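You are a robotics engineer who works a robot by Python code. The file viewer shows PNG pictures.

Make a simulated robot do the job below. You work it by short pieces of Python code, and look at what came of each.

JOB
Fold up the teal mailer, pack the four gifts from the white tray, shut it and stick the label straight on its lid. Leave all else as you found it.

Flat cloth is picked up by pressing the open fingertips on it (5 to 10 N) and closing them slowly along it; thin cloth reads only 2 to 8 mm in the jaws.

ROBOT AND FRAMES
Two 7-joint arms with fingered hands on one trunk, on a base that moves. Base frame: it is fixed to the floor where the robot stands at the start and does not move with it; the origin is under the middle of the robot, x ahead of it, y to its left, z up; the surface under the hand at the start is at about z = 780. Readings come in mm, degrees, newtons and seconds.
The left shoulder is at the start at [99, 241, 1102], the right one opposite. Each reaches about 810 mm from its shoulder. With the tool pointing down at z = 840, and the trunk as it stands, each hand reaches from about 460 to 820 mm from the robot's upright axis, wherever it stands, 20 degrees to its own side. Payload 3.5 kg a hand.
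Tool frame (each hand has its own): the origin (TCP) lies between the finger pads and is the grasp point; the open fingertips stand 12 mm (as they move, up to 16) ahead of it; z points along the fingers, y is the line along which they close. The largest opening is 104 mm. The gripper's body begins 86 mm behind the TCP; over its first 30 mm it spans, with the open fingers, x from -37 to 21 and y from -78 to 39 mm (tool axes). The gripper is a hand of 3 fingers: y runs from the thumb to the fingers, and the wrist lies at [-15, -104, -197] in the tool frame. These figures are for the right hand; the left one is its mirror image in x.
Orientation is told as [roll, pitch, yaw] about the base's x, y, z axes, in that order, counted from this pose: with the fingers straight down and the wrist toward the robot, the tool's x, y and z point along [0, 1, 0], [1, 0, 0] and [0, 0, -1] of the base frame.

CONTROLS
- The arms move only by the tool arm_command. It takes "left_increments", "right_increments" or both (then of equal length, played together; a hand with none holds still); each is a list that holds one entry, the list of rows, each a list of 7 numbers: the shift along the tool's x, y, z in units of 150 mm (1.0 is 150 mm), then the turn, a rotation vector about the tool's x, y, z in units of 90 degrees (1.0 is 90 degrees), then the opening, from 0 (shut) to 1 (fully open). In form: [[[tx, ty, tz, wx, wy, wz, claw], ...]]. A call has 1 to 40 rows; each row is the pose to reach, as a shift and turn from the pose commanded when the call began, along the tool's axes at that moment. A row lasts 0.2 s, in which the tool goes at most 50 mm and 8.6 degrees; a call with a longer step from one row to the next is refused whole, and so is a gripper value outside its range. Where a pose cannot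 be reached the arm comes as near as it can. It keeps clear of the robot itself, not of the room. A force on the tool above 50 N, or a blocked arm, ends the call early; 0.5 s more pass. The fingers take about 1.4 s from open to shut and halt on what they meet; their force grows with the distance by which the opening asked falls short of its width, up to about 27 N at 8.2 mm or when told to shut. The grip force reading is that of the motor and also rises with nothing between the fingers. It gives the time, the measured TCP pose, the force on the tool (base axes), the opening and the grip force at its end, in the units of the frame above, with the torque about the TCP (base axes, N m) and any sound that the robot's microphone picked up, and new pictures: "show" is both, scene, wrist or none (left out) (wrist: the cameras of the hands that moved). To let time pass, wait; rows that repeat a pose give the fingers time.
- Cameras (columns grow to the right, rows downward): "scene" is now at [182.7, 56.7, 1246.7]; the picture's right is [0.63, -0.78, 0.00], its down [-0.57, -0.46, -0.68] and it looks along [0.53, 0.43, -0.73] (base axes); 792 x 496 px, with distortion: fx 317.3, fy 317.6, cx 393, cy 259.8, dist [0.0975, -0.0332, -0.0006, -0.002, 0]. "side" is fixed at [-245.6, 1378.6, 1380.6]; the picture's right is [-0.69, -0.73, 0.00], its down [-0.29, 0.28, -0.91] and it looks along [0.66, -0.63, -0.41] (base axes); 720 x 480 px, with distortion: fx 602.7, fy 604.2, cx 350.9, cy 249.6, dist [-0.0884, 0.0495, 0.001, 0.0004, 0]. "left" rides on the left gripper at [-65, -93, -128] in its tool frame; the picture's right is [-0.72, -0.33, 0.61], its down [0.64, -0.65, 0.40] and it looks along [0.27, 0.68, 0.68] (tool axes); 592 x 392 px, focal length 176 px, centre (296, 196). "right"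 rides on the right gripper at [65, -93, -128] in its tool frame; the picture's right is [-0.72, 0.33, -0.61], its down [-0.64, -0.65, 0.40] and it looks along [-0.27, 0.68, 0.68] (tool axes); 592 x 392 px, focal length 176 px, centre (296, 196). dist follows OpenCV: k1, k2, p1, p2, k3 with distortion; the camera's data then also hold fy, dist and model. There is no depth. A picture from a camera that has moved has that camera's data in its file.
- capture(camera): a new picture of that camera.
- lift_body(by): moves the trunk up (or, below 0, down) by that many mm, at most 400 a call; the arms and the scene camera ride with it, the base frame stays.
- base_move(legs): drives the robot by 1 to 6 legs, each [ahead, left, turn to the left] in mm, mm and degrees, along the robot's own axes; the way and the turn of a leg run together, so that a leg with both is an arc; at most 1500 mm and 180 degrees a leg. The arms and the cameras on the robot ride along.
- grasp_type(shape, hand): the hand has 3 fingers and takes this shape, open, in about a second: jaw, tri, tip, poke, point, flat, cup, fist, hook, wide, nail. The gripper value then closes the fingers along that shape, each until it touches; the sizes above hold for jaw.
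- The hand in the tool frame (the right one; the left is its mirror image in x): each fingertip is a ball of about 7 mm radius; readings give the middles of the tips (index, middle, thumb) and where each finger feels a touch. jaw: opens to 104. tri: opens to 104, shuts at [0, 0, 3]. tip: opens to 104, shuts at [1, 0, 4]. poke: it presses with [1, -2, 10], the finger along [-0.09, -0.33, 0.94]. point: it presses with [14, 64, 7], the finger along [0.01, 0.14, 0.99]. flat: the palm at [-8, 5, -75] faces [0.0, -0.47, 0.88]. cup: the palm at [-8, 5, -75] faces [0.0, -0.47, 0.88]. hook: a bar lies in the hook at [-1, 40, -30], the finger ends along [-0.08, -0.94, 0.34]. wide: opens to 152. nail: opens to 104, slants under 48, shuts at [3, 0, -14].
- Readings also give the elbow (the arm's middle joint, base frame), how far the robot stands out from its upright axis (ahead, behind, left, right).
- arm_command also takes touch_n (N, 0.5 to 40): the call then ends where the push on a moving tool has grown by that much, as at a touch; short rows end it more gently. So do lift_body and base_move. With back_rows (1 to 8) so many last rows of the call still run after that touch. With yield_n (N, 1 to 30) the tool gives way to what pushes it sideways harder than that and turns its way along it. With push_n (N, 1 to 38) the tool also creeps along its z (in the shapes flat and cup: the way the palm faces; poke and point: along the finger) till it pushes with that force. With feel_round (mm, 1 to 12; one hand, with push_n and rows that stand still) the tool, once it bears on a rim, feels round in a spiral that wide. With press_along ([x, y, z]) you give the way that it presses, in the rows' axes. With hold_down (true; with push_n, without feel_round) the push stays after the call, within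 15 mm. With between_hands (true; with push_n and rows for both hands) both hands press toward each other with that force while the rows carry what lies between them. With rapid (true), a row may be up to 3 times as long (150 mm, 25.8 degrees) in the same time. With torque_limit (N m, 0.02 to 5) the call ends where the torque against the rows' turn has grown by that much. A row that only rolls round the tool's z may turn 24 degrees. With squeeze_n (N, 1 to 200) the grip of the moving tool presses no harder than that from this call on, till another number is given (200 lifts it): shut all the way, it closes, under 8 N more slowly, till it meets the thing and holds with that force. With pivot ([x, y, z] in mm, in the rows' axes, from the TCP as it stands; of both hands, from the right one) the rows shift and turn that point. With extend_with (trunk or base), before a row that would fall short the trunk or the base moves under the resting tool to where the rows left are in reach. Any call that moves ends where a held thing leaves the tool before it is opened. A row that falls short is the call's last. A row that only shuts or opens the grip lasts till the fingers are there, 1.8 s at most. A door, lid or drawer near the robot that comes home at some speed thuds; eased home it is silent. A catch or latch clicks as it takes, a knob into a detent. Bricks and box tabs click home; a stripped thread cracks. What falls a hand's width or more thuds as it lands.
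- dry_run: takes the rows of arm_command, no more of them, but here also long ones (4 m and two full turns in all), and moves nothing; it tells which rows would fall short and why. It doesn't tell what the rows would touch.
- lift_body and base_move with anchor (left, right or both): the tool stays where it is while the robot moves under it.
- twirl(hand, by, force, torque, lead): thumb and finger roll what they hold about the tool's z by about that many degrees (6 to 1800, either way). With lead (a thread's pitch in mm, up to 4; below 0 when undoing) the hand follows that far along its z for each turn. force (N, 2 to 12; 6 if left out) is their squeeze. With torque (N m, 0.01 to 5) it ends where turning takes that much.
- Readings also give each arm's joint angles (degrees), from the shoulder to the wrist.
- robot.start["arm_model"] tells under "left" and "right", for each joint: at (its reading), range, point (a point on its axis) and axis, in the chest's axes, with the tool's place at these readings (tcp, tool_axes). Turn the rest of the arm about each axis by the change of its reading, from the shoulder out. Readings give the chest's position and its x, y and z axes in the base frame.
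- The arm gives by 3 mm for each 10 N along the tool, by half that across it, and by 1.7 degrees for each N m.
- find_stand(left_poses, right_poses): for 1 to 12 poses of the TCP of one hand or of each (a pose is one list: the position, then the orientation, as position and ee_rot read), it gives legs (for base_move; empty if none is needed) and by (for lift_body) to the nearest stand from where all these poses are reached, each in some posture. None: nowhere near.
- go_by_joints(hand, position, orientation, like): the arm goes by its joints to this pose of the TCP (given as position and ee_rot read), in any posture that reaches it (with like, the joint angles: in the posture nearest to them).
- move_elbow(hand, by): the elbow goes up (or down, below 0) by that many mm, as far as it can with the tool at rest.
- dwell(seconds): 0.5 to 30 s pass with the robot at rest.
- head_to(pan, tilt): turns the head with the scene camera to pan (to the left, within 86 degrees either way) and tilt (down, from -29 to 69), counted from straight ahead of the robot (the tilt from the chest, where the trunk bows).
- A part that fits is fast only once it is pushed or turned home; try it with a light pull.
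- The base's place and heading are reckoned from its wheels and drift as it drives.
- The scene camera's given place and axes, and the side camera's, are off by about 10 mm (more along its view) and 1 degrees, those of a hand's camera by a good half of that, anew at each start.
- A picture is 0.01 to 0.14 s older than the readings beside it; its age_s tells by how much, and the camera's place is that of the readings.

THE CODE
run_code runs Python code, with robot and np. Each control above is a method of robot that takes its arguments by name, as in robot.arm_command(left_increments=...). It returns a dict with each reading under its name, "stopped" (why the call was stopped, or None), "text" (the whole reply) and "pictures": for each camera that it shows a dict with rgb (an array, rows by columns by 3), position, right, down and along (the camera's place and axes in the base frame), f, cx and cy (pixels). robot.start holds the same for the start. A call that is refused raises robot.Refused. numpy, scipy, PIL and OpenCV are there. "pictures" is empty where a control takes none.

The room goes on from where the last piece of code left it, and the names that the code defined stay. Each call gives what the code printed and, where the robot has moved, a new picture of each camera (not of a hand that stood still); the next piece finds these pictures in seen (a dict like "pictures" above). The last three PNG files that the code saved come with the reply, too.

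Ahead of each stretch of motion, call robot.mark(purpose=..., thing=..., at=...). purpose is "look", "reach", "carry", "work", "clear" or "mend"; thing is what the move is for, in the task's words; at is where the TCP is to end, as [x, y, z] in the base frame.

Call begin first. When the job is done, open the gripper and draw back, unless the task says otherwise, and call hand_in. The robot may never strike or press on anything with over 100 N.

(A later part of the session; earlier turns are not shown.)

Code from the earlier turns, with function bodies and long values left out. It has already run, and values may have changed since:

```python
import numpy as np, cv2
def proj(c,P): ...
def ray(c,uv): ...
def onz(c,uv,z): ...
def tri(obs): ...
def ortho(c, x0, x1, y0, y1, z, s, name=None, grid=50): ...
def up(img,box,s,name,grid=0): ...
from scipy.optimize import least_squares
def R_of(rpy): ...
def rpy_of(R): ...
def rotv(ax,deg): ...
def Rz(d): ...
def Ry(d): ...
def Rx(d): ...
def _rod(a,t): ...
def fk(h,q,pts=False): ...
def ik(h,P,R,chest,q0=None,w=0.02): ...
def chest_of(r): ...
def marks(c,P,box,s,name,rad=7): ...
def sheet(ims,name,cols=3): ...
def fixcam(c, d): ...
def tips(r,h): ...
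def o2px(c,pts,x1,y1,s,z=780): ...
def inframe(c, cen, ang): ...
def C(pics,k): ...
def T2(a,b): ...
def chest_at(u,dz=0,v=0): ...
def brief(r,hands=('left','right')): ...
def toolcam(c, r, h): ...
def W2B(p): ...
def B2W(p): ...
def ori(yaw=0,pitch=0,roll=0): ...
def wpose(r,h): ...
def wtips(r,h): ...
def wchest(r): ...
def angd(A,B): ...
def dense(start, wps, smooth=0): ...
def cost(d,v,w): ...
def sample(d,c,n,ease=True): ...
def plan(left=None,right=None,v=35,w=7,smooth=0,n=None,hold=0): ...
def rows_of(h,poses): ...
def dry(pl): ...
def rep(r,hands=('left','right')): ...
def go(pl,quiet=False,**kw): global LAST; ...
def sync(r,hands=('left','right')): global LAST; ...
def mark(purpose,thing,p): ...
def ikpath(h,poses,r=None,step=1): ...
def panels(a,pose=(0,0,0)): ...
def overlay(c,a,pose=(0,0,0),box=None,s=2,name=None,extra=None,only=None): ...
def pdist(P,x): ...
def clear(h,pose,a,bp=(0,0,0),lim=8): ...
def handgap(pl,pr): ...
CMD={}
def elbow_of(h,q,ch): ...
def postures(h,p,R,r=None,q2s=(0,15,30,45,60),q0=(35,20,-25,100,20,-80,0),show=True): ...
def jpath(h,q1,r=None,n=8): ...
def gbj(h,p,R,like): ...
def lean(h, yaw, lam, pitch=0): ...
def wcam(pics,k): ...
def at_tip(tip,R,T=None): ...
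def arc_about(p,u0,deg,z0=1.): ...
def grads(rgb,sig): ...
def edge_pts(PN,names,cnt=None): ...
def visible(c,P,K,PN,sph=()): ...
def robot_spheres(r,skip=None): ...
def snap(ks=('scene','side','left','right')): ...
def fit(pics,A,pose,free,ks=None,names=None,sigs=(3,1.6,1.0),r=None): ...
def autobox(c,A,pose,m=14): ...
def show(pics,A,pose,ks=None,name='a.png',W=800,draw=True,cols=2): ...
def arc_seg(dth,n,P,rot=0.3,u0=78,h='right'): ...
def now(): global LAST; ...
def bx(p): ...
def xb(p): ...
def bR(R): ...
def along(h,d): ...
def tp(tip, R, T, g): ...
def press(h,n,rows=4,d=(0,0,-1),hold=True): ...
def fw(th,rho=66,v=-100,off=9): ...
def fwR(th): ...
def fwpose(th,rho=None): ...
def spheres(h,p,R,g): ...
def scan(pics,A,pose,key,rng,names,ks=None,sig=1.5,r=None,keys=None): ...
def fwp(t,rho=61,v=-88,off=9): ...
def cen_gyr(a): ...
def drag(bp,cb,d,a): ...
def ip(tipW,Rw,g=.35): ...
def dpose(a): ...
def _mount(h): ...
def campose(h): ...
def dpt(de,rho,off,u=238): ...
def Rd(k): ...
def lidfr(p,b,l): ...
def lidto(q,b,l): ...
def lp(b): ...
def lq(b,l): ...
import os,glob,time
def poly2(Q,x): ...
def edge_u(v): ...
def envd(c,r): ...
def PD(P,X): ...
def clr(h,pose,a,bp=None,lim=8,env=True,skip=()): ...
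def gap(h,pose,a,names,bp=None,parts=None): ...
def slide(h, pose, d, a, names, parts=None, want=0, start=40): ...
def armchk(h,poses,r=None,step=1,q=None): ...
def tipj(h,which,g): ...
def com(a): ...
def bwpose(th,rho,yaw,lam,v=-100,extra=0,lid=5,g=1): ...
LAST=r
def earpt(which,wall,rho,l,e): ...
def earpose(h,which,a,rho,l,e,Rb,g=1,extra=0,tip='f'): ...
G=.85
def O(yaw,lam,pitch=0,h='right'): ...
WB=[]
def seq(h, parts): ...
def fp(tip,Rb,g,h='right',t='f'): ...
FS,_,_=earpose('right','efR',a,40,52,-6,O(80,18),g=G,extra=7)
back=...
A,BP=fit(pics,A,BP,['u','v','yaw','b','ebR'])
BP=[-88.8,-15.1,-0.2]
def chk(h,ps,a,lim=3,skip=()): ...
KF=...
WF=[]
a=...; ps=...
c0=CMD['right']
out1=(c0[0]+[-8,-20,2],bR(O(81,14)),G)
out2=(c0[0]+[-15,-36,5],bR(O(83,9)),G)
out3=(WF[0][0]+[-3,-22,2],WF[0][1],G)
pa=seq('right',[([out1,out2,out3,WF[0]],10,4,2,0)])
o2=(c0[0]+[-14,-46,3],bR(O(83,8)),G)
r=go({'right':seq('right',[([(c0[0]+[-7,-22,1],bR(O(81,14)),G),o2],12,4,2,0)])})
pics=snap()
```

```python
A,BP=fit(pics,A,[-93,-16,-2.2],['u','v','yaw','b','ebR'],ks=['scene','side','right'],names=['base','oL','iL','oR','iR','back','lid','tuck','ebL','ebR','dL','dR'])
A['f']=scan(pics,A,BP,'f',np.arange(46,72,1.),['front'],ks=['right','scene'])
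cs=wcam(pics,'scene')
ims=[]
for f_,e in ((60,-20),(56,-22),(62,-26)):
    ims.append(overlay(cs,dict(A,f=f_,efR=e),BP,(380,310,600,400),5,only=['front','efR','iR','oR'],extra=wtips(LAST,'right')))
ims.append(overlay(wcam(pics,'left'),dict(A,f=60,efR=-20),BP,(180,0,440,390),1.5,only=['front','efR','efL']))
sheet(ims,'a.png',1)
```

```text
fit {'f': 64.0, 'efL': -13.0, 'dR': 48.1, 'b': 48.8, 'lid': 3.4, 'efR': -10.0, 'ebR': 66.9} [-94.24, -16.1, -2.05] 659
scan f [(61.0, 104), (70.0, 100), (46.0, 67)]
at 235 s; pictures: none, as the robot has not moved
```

View /workdir/runs/start0/a.png

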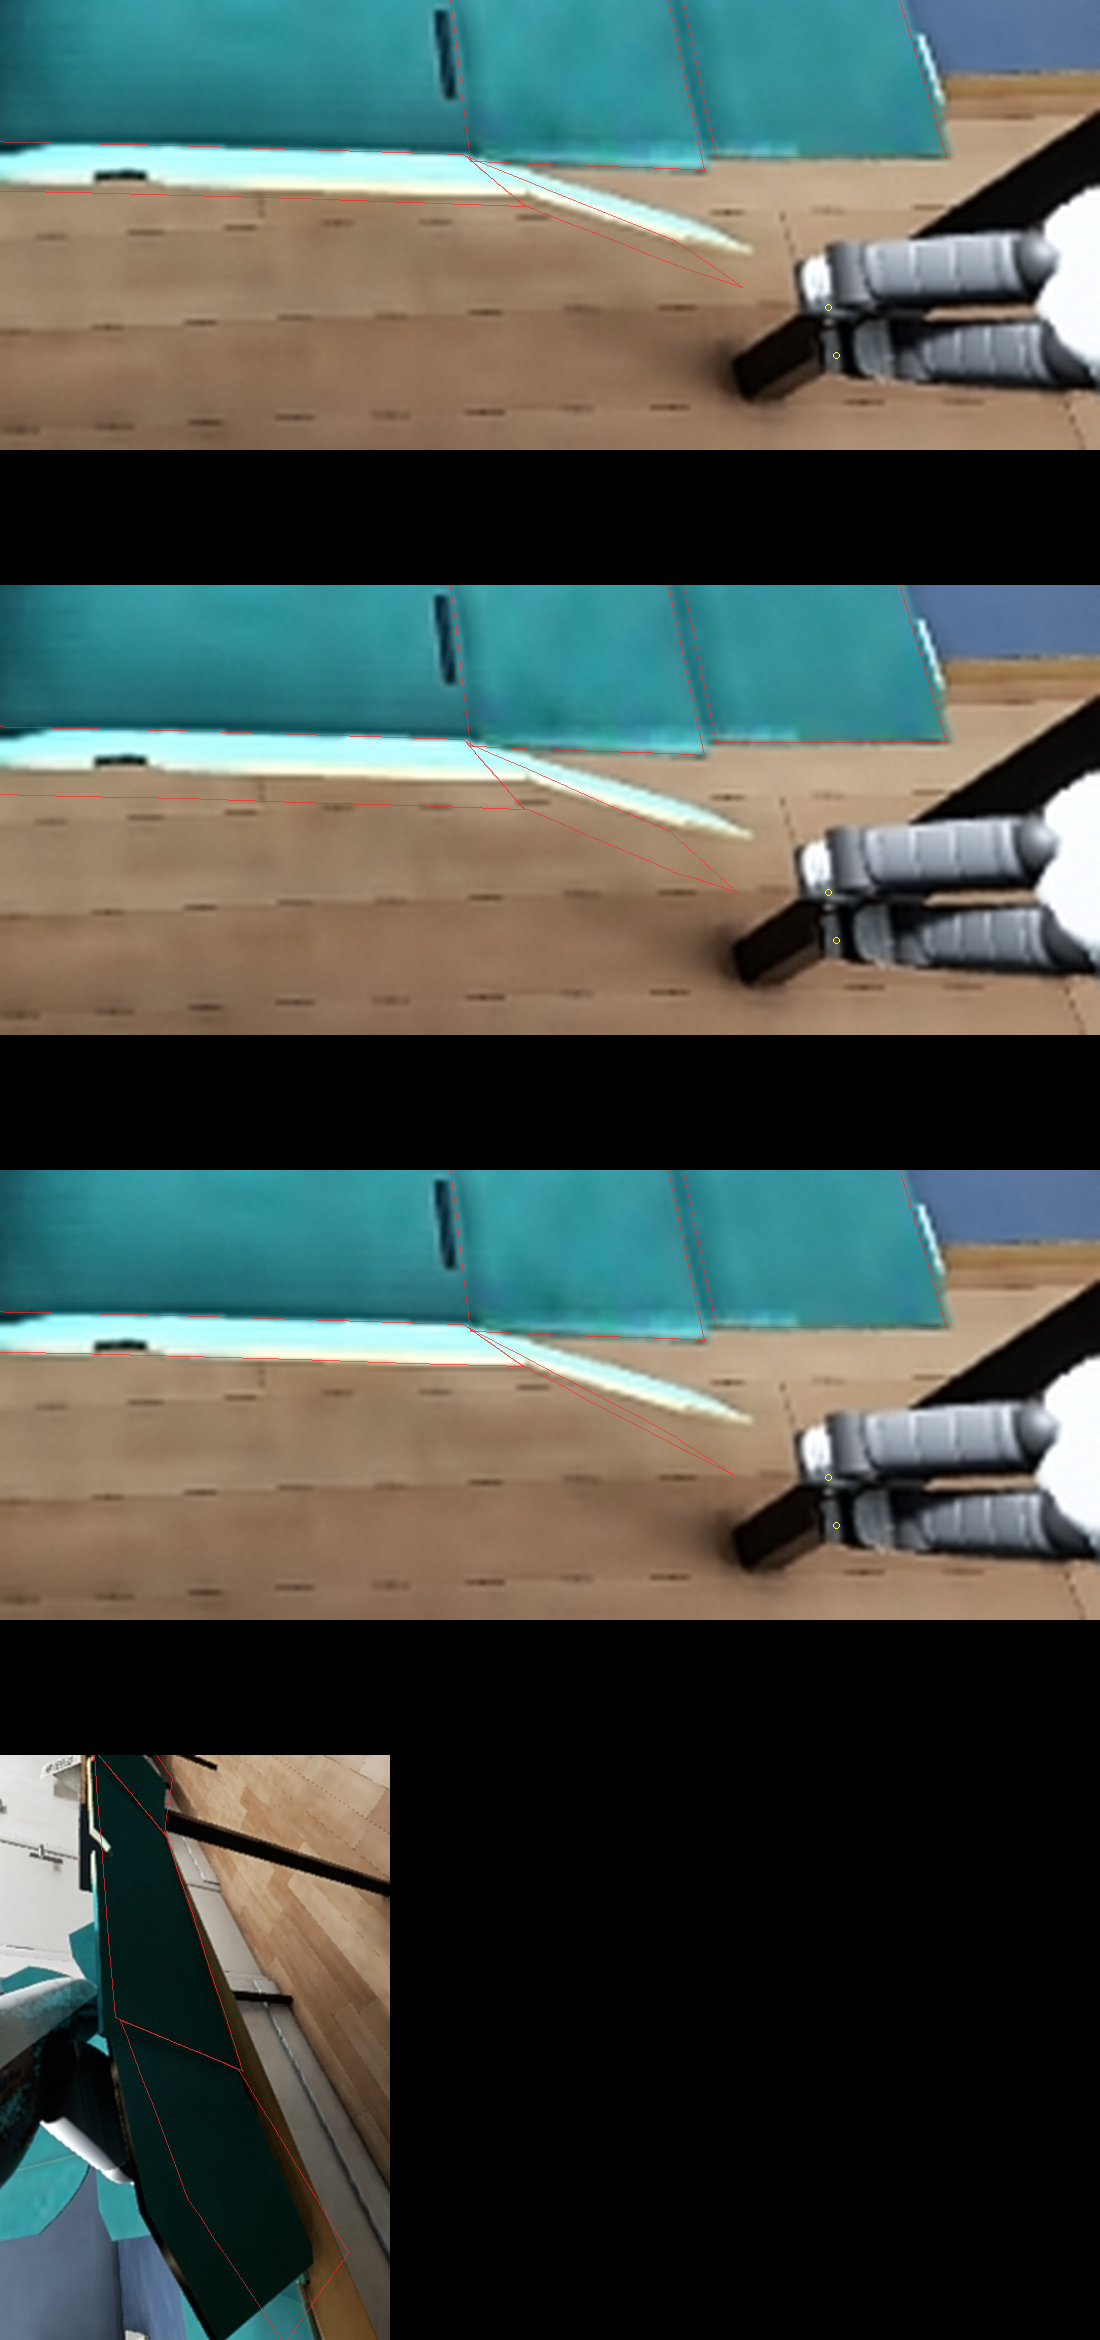

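```python
A['f']=62.5;A['efR']=-16.;A['efL']=-6.
KF=[(-16,62.5,42,54,O(84,8),5),(0,65,40,54,O(86,10),0),(22,68,35,53,O(90,14),0),(45,68,28,52,O(94,18),0),(70,66,23,52,O(98,20),0),(95,63,20,52,O(100,20),0),(112,61,18,52,O(100,19),0),(127,60,18,52,O(100,18),0)]
WF=[]
for e,f_,rho,l,Rb,ex in KF:
    a=dict(A);a['f']=f_
    ps,a,s=earpose('right','efR',a,rho,l,e,Rb,g=G,extra=ex);WF.append(ps)
out3=(WF[0][0]+[-4,-26,2],WF[0][1],G)
pa=seq('right',[([out3,WF[0]],12,4,2,0)])
chk('right',pa,A,lim=5)
assert min(gap('right',p,A,['efR']) for p in pa)>2.5
a=dict(A,efR=64)
ret=[WF[6],WF[5],earpose('right','efR',dict(A),23,52,62,O(98,20),g=G,extra=5)[0],fp((-42,-182,52),O(96,24),G)]
pb=seq('right',[([out3,WF[0]],12,4,2,0),(WF[1:],13,5,3,0),(ret,18,6,3,0)])
chk('right',pb[-3:],a,lim=6);dry({'right':pb})
mark('work','teal mailer, fold the front right ear in',WF[-1][0])
r=go({'right':pb});rep(r,('left',))
pics=snap();A['efR']=60.;A['f']=scan(pics,A,BP,'f',np.arange(46,72,1.),['front'],ks=['right','scene'])
A['efR']=scan(pics,A,BP,'efR',np.arange(30,90,2.),['efR'],ks=['right','scene'])
A,BP=fit(pics,A,BP,['u','v','yaw','b','ebR','efR'],ks=['scene','side','right']);show(pics,A,BP)
```

```text
1 [-143. -247.   24.] {'finger/efR': 4.5}
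  2 [-147. -236.   23.] {'finger/efR': 4.2}
  3 [-146. -225.   22.] {'finger/efR': 4.4, 'fingerbase/efR': 4.8}
  4 [-145. -213.   21.] {'finger/efR': 4.1, 'fingerbase/efR': 4.1}
  5 [-144. -209.   21.] {'finger/efR': 4.8, 'fingerbase/efR': 4.8}
DRY 28 rows: every row is in reach
right fingertips at the last pose, as now bent (base frame): [[455.0, 166.0, 829.0], [470.0, 170.0, 836.0], [478.0, 65.0, 833.0]]
t 243.1 stopped: None | right joints allow a turn about the tool's z of: [70.0, -210.0]
  right p [-142.4 -248.5   55.7] err [ 0.6 -0.4  1.2] 0.3 F [-0.9 -0.8 -0.3] M [ 0.02 -0.02  0.01] w 87.2 0.1 
     tips [[-150.4, -198.0, 49.5], [-134.1, -195.8, 56.9], [-137.2, -300.5, 52.7]] q [4, 74, -20, 130, 83, -43, -69] elb [-415. -529.  292.]
t 243.1 stopped: None | right joints allow a turn about the tool's z of: [70.0, -210.0]
  left p [-116.2   94.2   12.3] err [ 0.  -2.5  1.5] 1.6 F [-2.8 -1.  21.9] M [-0.56 -0.1  -0.27] w 95.7 0.1 {'left_still pressing with': 22, 'left_touch': [[-10.5, 57.5, 9.9], None, [-1.6, -63.6, 5.0]]}
     tips [[-103.5, 42.6, 8.6], [-88.4, 41.0, 19.7], [-130.8, 149.9, 9.5]] q [12, 39, -48, 132, 5, -54, -18] elb [-391.  413.  140.]
scan f [(67.0, 123), (55.0, 67)]
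scan efR [(58.0, 39), (30.0, 23), (88.0, 20)]
fit {'f': 67.0, 'efL': -6.0, 'dR': 48.1, 'b': 48.8, 'lid': 3.4, 'efR': 57.7, 'ebR': 66.2} [-93.74, -15.42, -2.04] 993
at 244 s; pictures: scene, right, side, a.png
```

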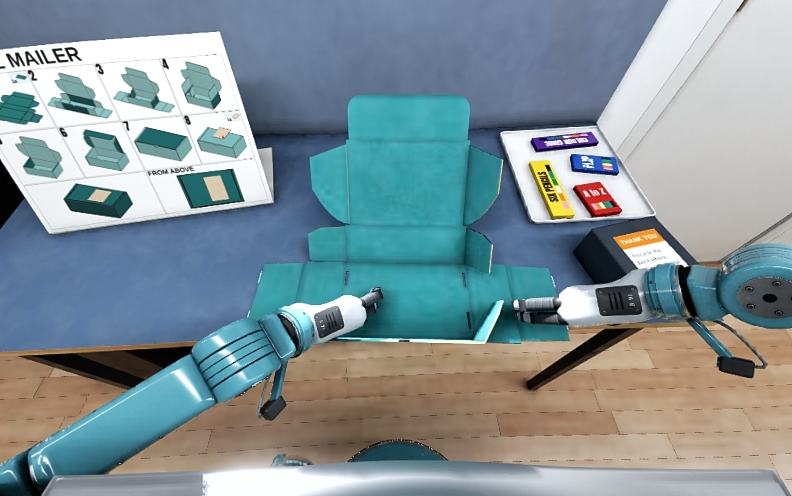

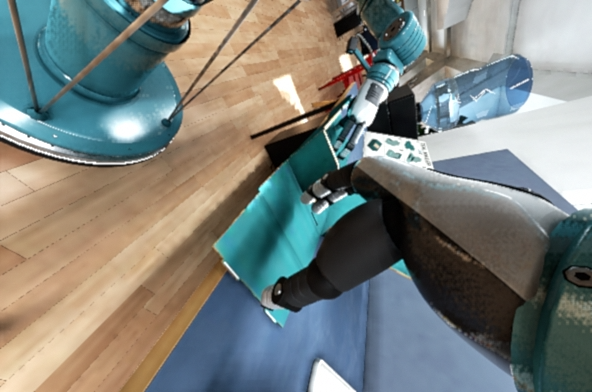

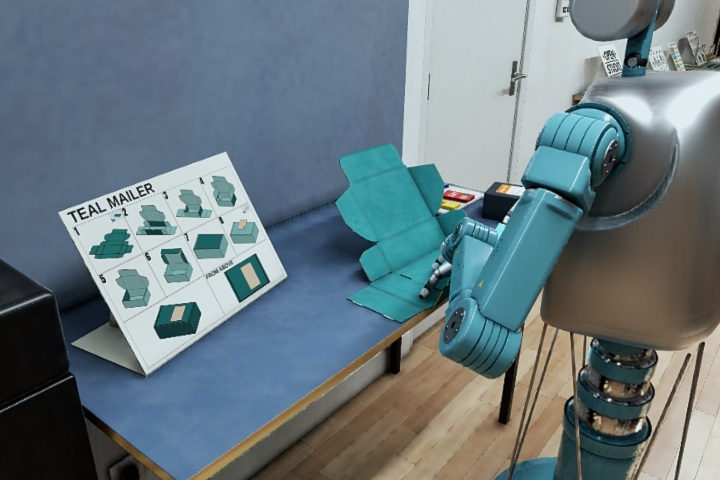

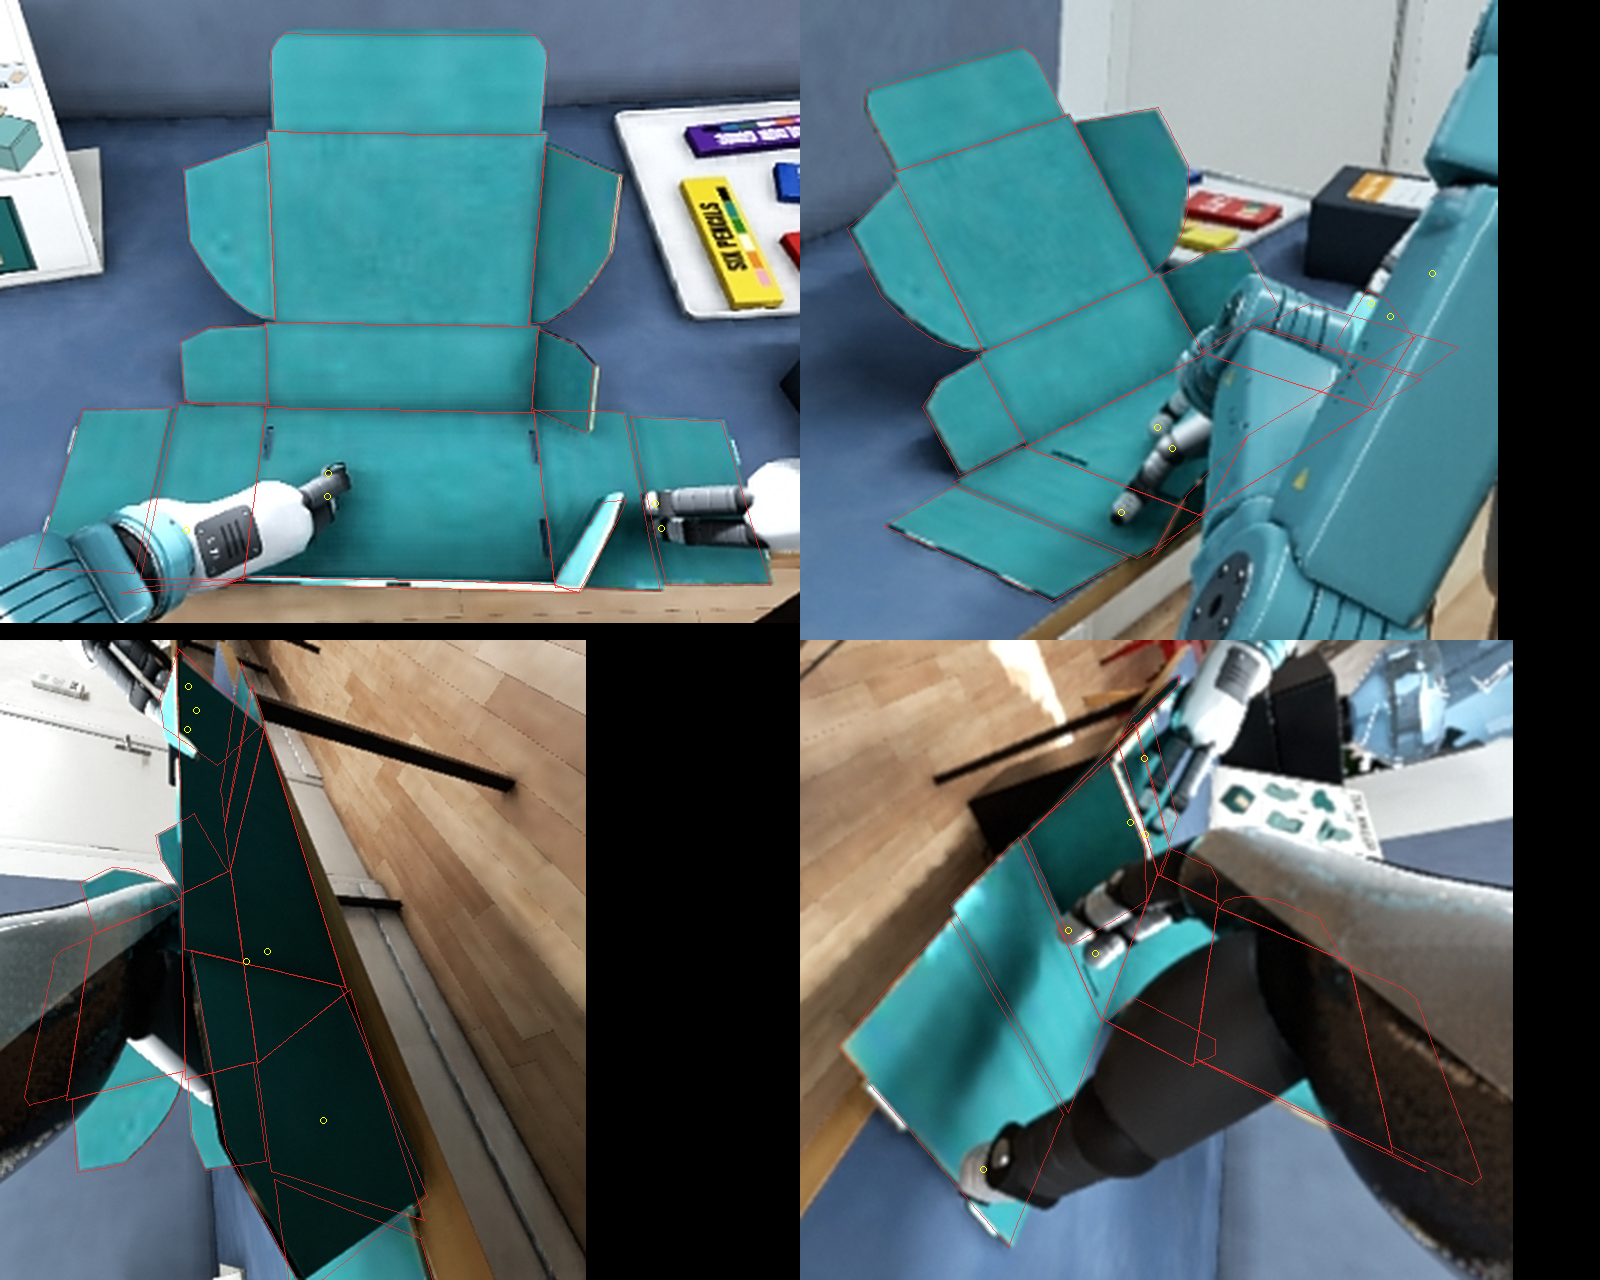

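```python
A['f']=66.
def vpose(th,yaw,lam,g,vf,rho,thumb=None):
    # left hand: lower finger tip behind the back wall, thumb tip on the base (pitch solved)
    t=np.radians(th);F=np.array([76,vf,1])+rho*np.array([np.cos(t),0,np.sin(t)])+8.4*np.array([np.sin(t),0,-np.cos(t)])
    Tf=tipj('left','m',g);Tt=tipj('left','t',g)
    from scipy.optimize import brentq
    fn=lambda p:(F+lean('left',yaw,lam,p)@(Tt-Tf))[2]-10
    try:p=brentq(fn,-20,60)
    except Exception:return None
    Rb=lean('left',yaw,lam,p);return tp(F,Rb,Tf,g),p,F+Rb@(Tt-Tf)
res=[]
for yaw in (-5,5,15,25):
 for lam in (-35,-42,-50,-57):
  for g in (.55,.65,.75):
   for rho in (28,36,44,52):
    o=vpose(90,yaw,lam,g,108,rho)
    if o is None:continue
    ps,pt,th_=o;best=None
    for eb in (0,12,24,36):
        a=dict(A,b=90,lid=3,ebL=eb)
        g1=gap('left',ps,a,['ebL']);
        if g1>-1.5 or eb==36: break
    g2=gap('left',ps,a,['dL','lid']);g3=gap('left',ps,a,['back']);g4=gap('left',ps,a,['base','oL'],parts=('thumbbase','palm','fingerbase','collar','wrist'))
    res.append((round(min(g2,12)+min(g1+1.5,0)*2-eb*.08+min(g3,0),1),yaw,lam,g,rho,round(pt),np.round(th_).tolist(),eb,round(g1,1),round(g2,1),round(g3,1),round(g4,1)))
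for x in sorted(res,reverse=True)[:25]:print(x)
```

```text
(np.float64(-0.9), -5, -57, 0.75, 28, 18, [-7.0, 111.0, 10.0], 36, np.float64(-3.5), np.float64(10.9), np.float64(-4.8), np.float64(20.1))
(np.float64(-2.1), -5, -57, 0.65, 28, 20, [3.0, 110.0, 10.0], 36, np.float64(-3.7), np.float64(10.4), np.float64(-5.3), np.float64(18.9))
(np.float64(-4.0), -5, -57, 0.55, 28, 23, [14.0, 109.0, 10.0], 36, np.float64(-4.1), np.float64(10.0), np.float64(-6.0), np.float64(17.4))
(np.float64(-4.5), -5, -50, 0.75, 28, 17, [-7.0, 110.0, 10.0], 36, np.float64(-2.6), np.float64(5.1), np.float64(-4.5), np.float64(24.2))
(np.float64(-5.5), -5, -50, 0.65, 28, 20, [3.0, 109.0, 10.0], 36, np.float64(-2.7), np.float64(4.7), np.float64(-4.9), np.float64(23.1))
(np.float64(-7.3), -5, -50, 0.55, 28, 23, [14.0, 108.0, 10.0], 36, np.float64(-3.0), np.float64(4.3), np.float64(-5.5), np.float64(21.5))
(np.float64(-11.6), 5, -57, 0.75, 28, 18, [-7.0, 95.0, 10.0], 36, np.float64(-8.8), np.float64(10.5), np.float64(-4.6), np.float64(20.1))
(np.float64(-11.7), 5, -50, 0.55, 28, 23, [15.0, 96.0, 10.0], 36, np.float64(-5.4), np.float64(3.9), np.float64(-4.9), np.float64(21.5))
(np.float64(-12.4), -5, -42, 0.75, 28, 17, [-7.0, 109.0, 10.0], 36, np.float64(-3.8), np.float64(-0.9), np.float64(-4.0), np.float64(28.6))
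(np.float64(-12.6), -5, -57, 0.75, 36, 23, [-5.0, 111.0, 10.0], 36, np.float64(-5.7), np.float64(4.5), np.float64(-6.0), np.float64(19.6))
(np.float64(-12.8), 5, -50, 0.65, 28, 20, [4.0, 95.0, 10.0], 36, np.float64(-6.4), np.float64(4.4), np.float64(-4.5), np.float64(23.1))
(np.float64(-13.1), 5, -57, 0.65, 28, 20, [4.0, 96.0, 10.0], 36, np.float64(-9.2), np.float64(9.9), np.float64(-4.8), np.float64(18.9))
(np.float64(-13.3), -5, -42, 0.65, 28, 19, [3.0, 108.0, 10.0], 36, np.float64(-3.8), np.float64(-1.4), np.float64(-4.4), np.float64(27.4))
(np.float64(-13.7), 5, -50, 0.75, 28, 17, [-6.0, 94.0, 10.0], 36, np.float64(-7.2), np.float64(5.1), np.float64(-4.5), np.float64(24.2))
(np.float64(-14.0), 5, -57, 0.55, 28, 23, [15.0, 97.0, 10.0], 36, np.float64(-9.2), np.float64(9.4), np.float64(-5.2), np.float64(17.4))
(np.float64(-14.4), 25, -57, 0.75, 28, 18, [3.0, 65.0, 10.0], 36, np.float64(-9.3), np.float64(10.3), np.float64(-6.3), np.float64(20.1))
(np.float64(-14.4), -5, -50, 0.75, 36, 23, [-5.0, 110.0, 10.0], 36, np.float64(-4.7), np.float64(0.9), np.float64(-6.0), np.float64(23.7))
(np.float64(-14.4), -5, -57, 0.65, 36, 26, [5.0, 110.0, 10.0], 36, np.float64(-6.1), np.float64(4.2), np.float64(-6.6), np.float64(18.1))
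(np.float64(-14.7), 25, -57, 0.65, 28, 20, [13.0, 69.0, 10.0], 36, np.float64(-9.2), np.float64(10.0), np.float64(-6.4), np.float64(18.9))
(np.float64(-14.8), -5, -42, 0.55, 28, 22, [14.0, 107.0, 10.0], 36, np.float64(-4.1), np.float64(-1.8), np.float64(-4.9), np.float64(25.8))
(np.float64(-15.2), 15, -57, 0.55, 52, 44, [29.0, 88.0, 10.0], 36, np.float64(-3.3), np.float64(-1.9), np.float64(-6.8), np.float64(8.3))
(np.float64(-15.5), 5, -50, 0.55, 52, 44, [26.0, 97.0, 10.0], 36, np.float64(-2.6), np.float64(-2.9), np.float64(-7.6), np.float64(15.3))
(np.float64(-15.5), -5, -42, 0.55, 52, 43, [25.0, 106.0, 10.0], 36, np.float64(-2.0), np.float64(-3.7), np.float64(-7.9), np.float64(18.8))
(np.float64(-15.6), 5, -57, 0.75, 36, 23, [-5.0, 95.0, 10.0], 36, np.float64(-6.2), np.float64(3.4), np.float64(-6.7), np.float64(19.6))
(np.float64(-16.0), -5, -42, 0.65, 52, 37, [13.0, 107.0, 10.0], 36, np.float64(-1.6), np.float64(-5.4), np.float64(-7.6), np.float64(22.8))
at 244 s; pictures: none, as the robot has not moved
```

```python
FP=('finger','fingerbase')
def vpose2(th,yaw,lam,g,vf,rho):
    t=np.radians(th);nb=np.array([np.sin(t),0,-np.cos(t)]);F=np.array([76,vf,1])+rho*np.array([np.cos(t),0,np.sin(t)])+8.4*nb
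    Tf=tipj('left','m',g);Tt=tipj('left','t',g);a=dict(A,b=th,lid=3)
    for it in range(3):
        fn=lambda p:(F+lean('left',yaw,lam,p)@(Tt-Tf))[2]-10
        try:p=brentq(fn,-25,60)
        except Exception:return None
        Rb=lean('left',yaw,lam,p);ps=tp(F,Rb,Tf,g)
        ps,s=slide('left',ps,nb,a,['back'],parts=FP,start=25);F=F+nb*s
    return ps,p,F+Rb@(Tt-Tf),F
from scipy.optimize import brentq
def earneed(h,ps,a,which,want=0):
    for eb in range(-10,100,4):
        if gap(h,ps,dict(a,**{which:eb}),[which],parts=FP)>want-.8 and gap(h,ps,dict(a,**{which:eb+6}),[which],parts=FP)>gap(h,ps,dict(a,**{which:eb}),[which],parts=FP): return eb
    return 99
res=[]
for yaw in (5,15,25):
 for lam in (-45,-52,-60):
  for g in (.7,.85):
   for rho in (26,34,42):
    o=vpose2(90,yaw,lam,g,102,rho)
    if o is None:continue
    ps,pt,th_,F=o;a=dict(A,b=90,lid=3);eb=earneed('left',ps,a,'ebL');a['ebL']=eb
    g1=gap('left',ps,a,['ebL'],parts=('thumb','thumbbase','palm'));g2=gap('left',ps,a,['dL','lid']);g4=gap('left',ps,a,['base','oL','iL'],parts=('thumbbase','palm','fingerbase','collar','wrist'))
    res.append((yaw,lam,g,rho,round(pt),np.round(th_).tolist(),np.round(F).tolist(),eb,float(round(g1,1)),float(round(g2,1)),float(round(g4,1))))
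for x in res:print(x)
```

```text
(5, -45, 0.7, 26, 17, [9.0, 88.0, 10.0], [95.0, 102.0, 27.0], 34, -6.3, -4.1, 26.6)
(5, -45, 0.7, 34, 22, [14.0, 88.0, 10.0], [98.0, 102.0, 35.0], 26, -3.1, -6.2, 25.9)
(5, -45, 0.7, 42, 28, [15.0, 88.0, 10.0], [96.0, 102.0, 43.0], 26, 2.5, -8.5, 24.8)
(5, -45, 0.85, 26, 14, [-5.0, 86.0, 10.0], [97.0, 102.0, 27.0], 42, -5.8, -3.1, 28.0)
(5, -45, 0.85, 34, 19, [0.0, 87.0, 10.0], [100.0, 102.0, 35.0], 30, -3.5, -5.1, 27.8)
(5, -45, 0.85, 42, 23, [-2.0, 87.0, 10.0], [96.0, 102.0, 43.0], 34, 1.7, -7.5, 27.4)
(5, -52, 0.7, 26, 17, [3.0, 89.0, 10.0], [89.0, 102.0, 27.0], 42, -8.5, 3.8, 22.7)
(5, -52, 0.7, 34, 23, [8.0, 89.0, 10.0], [92.0, 102.0, 35.0], 46, -4.2, -2.3, 22.0)
(5, -52, 0.7, 42, 28, [14.0, 89.0, 10.0], [95.0, 102.0, 43.0], 42, -3.2, -7.4, 21.1)
(5, -52, 0.85, 26, 15, [-12.0, 87.0, 10.0], [90.0, 102.0, 27.0], 50, -4.8, 4.4, 24.0)
(5, -52, 0.85, 34, 19, [-8.0, 88.0, 10.0], [92.0, 102.0, 35.0], 50, -2.4, -1.6, 23.9)
(5, -52, 0.85, 42, 24, [-3.0, 88.0, 10.0], [95.0, 102.0, 43.0], 34, -4.5, -6.3, 23.6)
(5, -60, 0.7, 26, 18, [3.0, 90.0, 10.0], [89.0, 102.0, 27.0], 42, -9.6, 10.3, 17.7)
(5, -60, 0.7, 34, 23, [7.0, 90.0, 10.0], [92.0, 102.0, 35.0], 34, -12.5, 4.4, 17.2)
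(5, -60, 0.7, 42, 29, [13.0, 91.0, 10.0], [94.0, 102.0, 43.0], 26, -9.8, -1.1, 10.7)
(5, -60, 0.85, 26, 15, [-12.0, 89.0, 10.0], [89.0, 102.0, 27.0], 42, -11.4, 10.9, 19.0)
(5, -60, 0.85, 34, 20, [-9.0, 89.0, 10.0], [92.0, 102.0, 35.0], 42, -9.1, 5.0, 19.0)
(5, -60, 0.85, 42, 24, [-4.0, 89.0, 10.0], [94.0, 102.0, 43.0], 30, -9.7, -0.4, 18.9)
(15, -45, 0.7, 26, 17, [19.0, 73.0, 10.0], [101.0, 102.0, 27.0], 42, -7.3, -6.9, 26.6)
(15, -45, 0.7, 34, 22, [25.0, 74.0, 10.0], [105.0, 102.0, 35.0], 34, -3.5, -8.2, 25.9)
(15, -45, 0.7, 42, 28, [20.0, 74.0, 10.0], [98.0, 102.0, 43.0], 42, 1.7, -7.3, 24.8)
(15, -45, 0.85, 26, 14, [6.0, 69.0, 10.0], [103.0, 102.0, 27.0], 54, -7.6, -6.2, 28.0)
(15, -45, 0.85, 34, 19, [11.0, 69.0, 10.0], [107.0, 102.0, 35.0], 38, -3.9, -7.3, 27.8)
(15, -45, 0.85, 42, 23, [4.0, 70.0, 10.0], [98.0, 102.0, 43.0], 46, 1.7, -6.3, 27.4)
(15, -52, 0.7, 26, 17, [10.0, 74.0, 10.0], [92.0, 102.0, 27.0], 62, -3.8, 3.2, 22.7)
(15, -52, 0.7, 34, 23, [15.0, 75.0, 10.0], [96.0, 102.0, 35.0], 66, -0.2, -3.5, 22.0)
(15, -52, 0.7, 42, 28, [21.0, 75.0, 10.0], [99.0, 102.0, 43.0], 42, -5.2, -7.7, 21.1)
(15, -52, 0.85, 26, 15, [-5.0, 70.0, 10.0], [93.0, 102.0, 27.0], 70, 1.1, 3.8, 24.0)
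(15, -52, 0.85, 34, 19, [-0.0, 70.0, 10.0], [96.0, 102.0, 35.0], 74, 4.0, -2.7, 23.9)
(15, -52, 0.85, 42, 24, [5.0, 71.0, 10.0], [99.0, 102.0, 43.0], 46, -5.3, -6.5, 23.6)
(15, -60, 0.7, 26, 18, [9.0, 75.0, 10.0], [92.0, 102.0, 27.0], 99, -4.4, 9.2, 17.7)
(15, -60, 0.7, 34, 23, [13.0, 76.0, 10.0], [94.0, 102.0, 35.0], 62, -3.3, 3.0, 17.2)
(15, -60, 0.7, 42, 29, [18.0, 77.0, 10.0], [97.0, 102.0, 43.0], 42, -10.5, -2.2, 16.5)
(15, -60, 0.85, 26, 15, [-6.0, 71.0, 10.0], [92.0, 102.0, 27.0], 54, -11.3, 9.8, 19.0)
(15, -60, 0.85, 34, 20, [-2.0, 72.0, 10.0], [94.0, 102.0, 35.0], 99, 4.0, 3.8, 19.0)
(15, -60, 0.85, 42, 24, [2.0, 72.0, 10.0], [96.0, 102.0, 43.0], 46, -9.3, -1.1, 18.9)
(25, -45, 0.7, 26, 17, [38.0, 59.0, 10.0], [114.0, 102.0, 27.0], 38, -8.6, -7.1, 26.6)
(25, -45, 0.7, 34, 22, [35.0, 60.0, 10.0], [109.0, 102.0, 35.0], 46, -3.8, -8.5, 25.9)
(25, -45, 0.7, 42, 28, [34.0, 61.0, 10.0], [105.0, 102.0, 43.0], 50, 1.6, -7.7, 24.8)
(25, -45, 0.85, 26, 14, [28.0, 53.0, 10.0], [118.0, 102.0, 27.0], 42, -9.1, -7.4, 28.0)
(25, -45, 0.85, 34, 19, [22.0, 53.0, 10.0], [110.0, 102.0, 35.0], 54, -4.2, -7.5, 27.8)
(25, -45, 0.85, 42, 23, [20.0, 54.0, 10.0], [107.0, 102.0, 43.0], 54, 1.3, -6.9, 27.4)
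(25, -52, 0.7, 26, 17, [28.0, 60.0, 10.0], [104.0, 102.0, 27.0], 62, -12.8, -1.5, 22.7)
(25, -52, 0.7, 34, 23, [34.0, 61.0, 10.0], [109.0, 102.0, 35.0], 42, -10.3, -6.5, 22.0)
(25, -52, 0.7, 42, 28, [38.0, 62.0, 10.0], [110.0, 102.0, 43.0], 46, -5.8, -4.3, 21.1)
(25, -52, 0.85, 26, 15, [16.0, 54.0, 10.0], [107.0, 102.0, 27.0], 70, -9.5, -1.5, 24.0)
(25, -52, 0.85, 34, 19, [22.0, 54.0, 10.0], [111.0, 102.0, 35.0], 50, -10.4, -5.7, 23.9)
(25, -52, 0.85, 42, 24, [25.0, 55.0, 10.0], [112.0, 102.0, 43.0], 50, -6.1, -3.6, 23.6)
(25, -60, 0.7, 26, 18, [17.0, 61.0, 10.0], [94.0, 102.0, 27.0], 62, -13.4, 8.4, 17.7)
(25, -60, 0.7, 34, 23, [23.0, 62.0, 10.0], [98.0, 102.0, 35.0], 66, -11.3, 1.5, 17.2)
(25, -60, 0.7, 42, 29, [29.0, 63.0, 10.0], [102.0, 102.0, 43.0], 58, -12.6, -4.5, 16.5)
(25, -60, 0.85, 26, 15, [4.0, 55.0, 10.0], [95.0, 102.0, 27.0], 70, -8.8, 9.1, 19.0)
(25, -60, 0.85, 34, 20, [9.0, 56.0, 10.0], [98.0, 102.0, 35.0], 74, -5.2, 2.3, 19.0)
(25, -60, 0.85, 42, 24, [14.0, 57.0, 10.0], [102.0, 102.0, 43.0], 66, -9.0, -3.4, 18.9)
at 244 s; pictures: none, as the robot has not moved
```

```python
src='''
def _H(pt,ax,deg):
    R=_rod(np.array(ax,float),np.radians(deg));pt=np.array(pt,float);M=np.eye(4);M[:3,:3]=R;M[:3,3]=pt-R@pt;return M
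def panels(a,pose=(0,0,0)):
    g=lambda k:a.get(k,0.)
    Bm=_H((0,0,0),(0,0,1),pose[2]);Bm[:3,3]=(pose[0],pose[1],1);O={}
    def add(n,M,poly): O[n]=np.array(poly,float)@M[:3,:2].T+M[:3,3]
    add('base',Bm,[(-76,-117),(76,-117),(76,117),(-76,117)])
    F=Bm@_H((-76,0,0),(0,1,0),g('f'));add('front',F,[(-76,-115),(-151,-115),(-151,115),(-76,115)])
    K=Bm@_H((76,0,0),(0,-1,0),g('b'));add('back',K,[(76,-115),(151.5,-115),(151.5,115),(76,115)])
    L=K@_H((151.5,0,0),(0,-1,0),g('lid'));add('lid',L,[(151.5,-107),(300,-107),(300,107),(151.5,107)])
    T=L@_H((300,0,0),(0,-1,0),g('tuck'));add('tuck',T,[(300,-102),(356,-102),(366,-92),(366,92),(356,102),(300,102)])
    for s,n in ((1,'L'),(-1,'R')):
        add('ef'+n,F@_H((0,115*s,0),(s,0,0),g('ef'+n)),[(-80,115*s),(-80,187.5*s),(-134,187.5*s),(-146,163*s),(-149,115*s)])
        add('eb'+n,K@_H((0,115*s,0),(s,0,0),g('eb'+n)),[(80,115*s),(80,187.5*s),(134,187.5*s),(146,163*s),(149,115*s)])
        add('d'+n,L@_H((0,107*s,0),(s,0,0),g('d'+n)),[(154,107*s),(158,124*s),(172,145*s),(192,161*s),(218,174*s),(272,174*s),(292,107*s)])
        So=Bm@_H((0,117*s,0),(s,0,0),g('o'+n));add('o'+n,So,[(-78.5,117*s),(-78.5,194*s),(78.5,194*s),(78.5,117*s)])
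        Sp=So@_H((0,194*s,0),(s,0,0),g('i'+n)/2);Si=Sp@_H((0,199*s,0),(s,0,0),g('i'+n)/2)
        add('i'+n,Si,[(-74,199*s),(-71,274*s),(71,274*s),(74,199*s)])
    return O
KH=dict(f=300,b=300,lid=280,tuck=265,efL=90,efR=90,ebL=90,ebR=90,dL=180,dR=180,oL=205,oR=205,iL=97,iR=97)
def dsph(h,pose):
    S_=spheres(h,*pose);X=[];R_=[];N=[]
    for i,(c,r,n) in enumerate(S_):
        X.append(c);R_.append(r);N.append(n)
        if i+1<len(S_) and S_[i+1][2]==n and n in('finger','fingerbase','thumb','thumbbase') and np.linalg.norm(S_[i+1][0]-c)<18:
            X.append((c+S_[i+1][0])/2);R_.append((r+S_[i+1][1])/2);N.append(n)
    return np.array(X),np.array(R_),N
def edgepts(Q,step=9):
    return np.concatenate([np.linspace(a,b,max(int(np.linalg.norm(b-a)/step),1),endpoint=False) for a,b in zip(Q,np.roll(Q,-1,0))])
def _ept(Q,n=4): return np.concatenate([np.linspace(a,b,n,endpoint=False) for a,b in zip(Q,np.roll(Q,-1,0))])
def simul(h,poses,a0,keys,pans,pairs=(),rest=None,every=1,kc=4.,step=2.5,start=None,quiet=False):
    a=dict(a0);rest=dict(a0) if rest is None else dict(rest);prev=start or poses[0];out=[]
    for j,ps in enumerate(poses):
        d=dense(prev,[ps]);prev=ps;n=max(int(np.ceil((len(d)-1)*1.5/step)),1)
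        for t in range(1,n+1):
            X,R_,N=dsph(h,d[int(round(t/n*(len(d)-1)))])
            def res(x,info=False):
                aa=dict(a,**dict(zip(keys,x)));PN=panels(aa,BP);r=[np.sqrt(KH[k])*np.radians(aa[k]-rest.get(k,0)) for k in keys];C_={}
                for k in pans:
                    e=np.minimum(PD(PN[k],X)-R_-1.2,0);r+=list(np.sqrt(kc)*e)
                    if info:
                        for i in np.where(e<-.01)[0]:C_[N[i]+'/'+k]=C_.get(N[i]+'/'+k,0)-kc*e[i]
                for k1,k2 in pairs:
                    e=np.minimum(PD(PN[k2],_ept(PN[k1])[1:])-2.0,0);r+=list(np.sqrt(kc*2)*e)
                    if info and e.min()<-.01:C_[k1+'/'+k2]=-kc*2*e.sum()
                return C_ if info else np.array(r)
            x0=np.array([a.get(k,0.) for k in keys],float)
            s=least_squares(res,x0,bounds=(x0-7,x0+7),max_nfev=14,diff_step=None,x_scale=3.)
            a.update(zip(keys,s.x))
            for k in keys:
                y=25 if k[0]=='i' else 12.5;rest[k]=max(rest.get(k,0),.59*(a[k]-y)) if a[k]>y else rest.get(k,0)
        out.append(dict(a))
        if not quiet and (j%every==0 or j==len(poses)-1):print(j,np.round(xb(ps[0])),round(ps[2],2),{k:round(float(a[k])) for k in keys},{k:round(float(v),1) for k,v in res(s.x,True).items()})
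    return out,rest
'''
open('/workdir/runs/start0/lib13.py','w').write(src);exec(src)
t0=time.time()
for yaw,lam,g,rho in [(15,-52,.85,30),(10,-55,.9,32)]:
    ps,pt,th_,F=vpose2(82,yaw,lam,g,101,rho);print('pitch',pt,'thumb',th_,'F',F)
    path=[(ps[0]+[du,dv,dz],ps[1],g) for du,dv,dz in [(100,10,6),(80,4,5),(60,0,4),(45,0,4),(30,0,4),(15,0,3),(0,0,2),(0,0,0)]]
    print(clr('left',path[0],dict(A,ebL=0),lim=4))
    simul('left',path,dict(A,ebL=0,dL=0),['b','lid','ebL','dL'],['back','lid','ebL','dL'])
print(time.time()-t0)
```

```text
pitch 14.765471126126533 thumb [ 9.02904542 69.06436525  9.88866152] F [106.61535046 101.          26.99212027]
{'thumb/back': -10.2, 'thumbbase/back': -2.1, 'thumb/ebL': -3.5, 'thumbbase/ebL': -2.2, 'fingerbase/dL': -0.7, 'palm/dL': -11.4}
0 [156.  97.  31.] 0.85 {'b': 47, 'lid': 17, 'ebL': -1, 'dL': 14} {'thumb/back': 168.8, 'thumbbase/back': 1.7, 'thumb/ebL': 20.5, 'thumbbase/ebL': 1.9, 'palm/dL': 34.2}
1 [136.  91.  30.] 0.85 {'b': 28, 'lid': 11, 'ebL': 0, 'dL': 56} {'thumb/back': 12.1, 'fingerbase/dL': 2.0}
2 [117.  86.  29.] 0.85 {'b': 57, 'lid': 6, 'ebL': -1, 'dL': 35} {'palm/ebL': 0.1, 'palm/dL': 0.8}
3 [102.  85.  29.] 0.85 {'b': 50, 'lid': 3, 'ebL': -13, 'dL': 51} {'fingerbase/ebL': 4.0, 'fingerbase/dL': 2.7}
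4 [87. 85. 29.] 0.85 {'b': 54, 'lid': 3, 'ebL': -24, 'dL': 52} {'finger/ebL': 16.1, 'fingerbase/ebL': 44.7, 'fingerbase/dL': 4.0}
5 [72. 84. 28.] 0.85 {'b': 70, 'lid': 1, 'ebL': -36, 'dL': 37} {'fingerbase/back': 2.1, 'finger/ebL': 17.3, 'fingerbase/ebL': 86.5, 'fingerbase/dL': 2.8}
6 [57. 84. 27.] 0.85 {'b': 82, 'lid': 2, 'ebL': -32, 'dL': 27} {'fingerbase/back': 1.1, 'fingerbase/ebL': 97.7, 'finger/ebL': 15.2, 'fingerbase/dL': 1.2}
7 [57. 84. 25.] 0.85 {'b': 82, 'lid': 5, 'ebL': -32, 'dL': 26} {'fingerbase/back': 0.9, 'fingerbase/ebL': 97.6, 'finger/ebL': 15.1}
pitch 15.644582219244588 thumb [-3.86992271 77.35806192 10.        ] F [100.95208825 101.          29.80769501]
{'thumb/back': -8.4, 'thumb/ebL': -2.5, 'thumbbase/ebL': 3.5, 'fingerbase/dL': -4.4, 'palm/dL': -7.3}
0 [147. 102.  32.] 0.9 {'b': 42, 'lid': 17, 'ebL': 0, 'dL': 14} {'thumb/back': 126.2, 'palm/dL': 7.2}
1 [127.  95.  31.] 0.9 {'b': 51, 'lid': 12, 'ebL': 0, 'dL': 18} {'thumb/back': 1.2, 'palm/dL': 0.4}
2 [107.  91.  30.] 0.9 {'b': 57, 'lid': 13, 'ebL': -8, 'dL': 24} {'fingerbase/ebL': 0.6, 'fingerbase/dL': 0.7, 'palm/dL': 0.3}
3 [92. 90. 30.] 0.9 {'b': 51, 'lid': 12, 'ebL': -21, 'dL': 44} {'fingerbase/ebL': 4.8, 'fingerbase/dL': 2.7}
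4 [77. 90. 30.] 0.9 {'b': 61, 'lid': 9, 'ebL': -31, 'dL': 37} {'finger/ebL': 15.0, 'fingerbase/ebL': 45.6, 'fingerbase/dL': 2.6}
5 [62. 89. 29.] 0.9 {'b': 73, 'lid': 9, 'ebL': -31, 'dL': 24} {'finger/ebL': 27.2, 'fingerbase/ebL': 87.4, 'fingerbase/dL': 1.2}
6 [47. 88. 28.] 0.9 {'b': 83, 'lid': 11, 'ebL': -22, 'dL': 21} {'finger/ebL': 41.9, 'fingerbase/ebL': 97.9}
7 [47. 88. 26.] 0.9 {'b': 82, 'lid': 11, 'ebL': -22, 'dL': 21} {'finger/ebL': 41.8, 'fingerbase/ebL': 97.6}
10.487406492233276
at 244 s; pictures: none, as the robot has not moved
```

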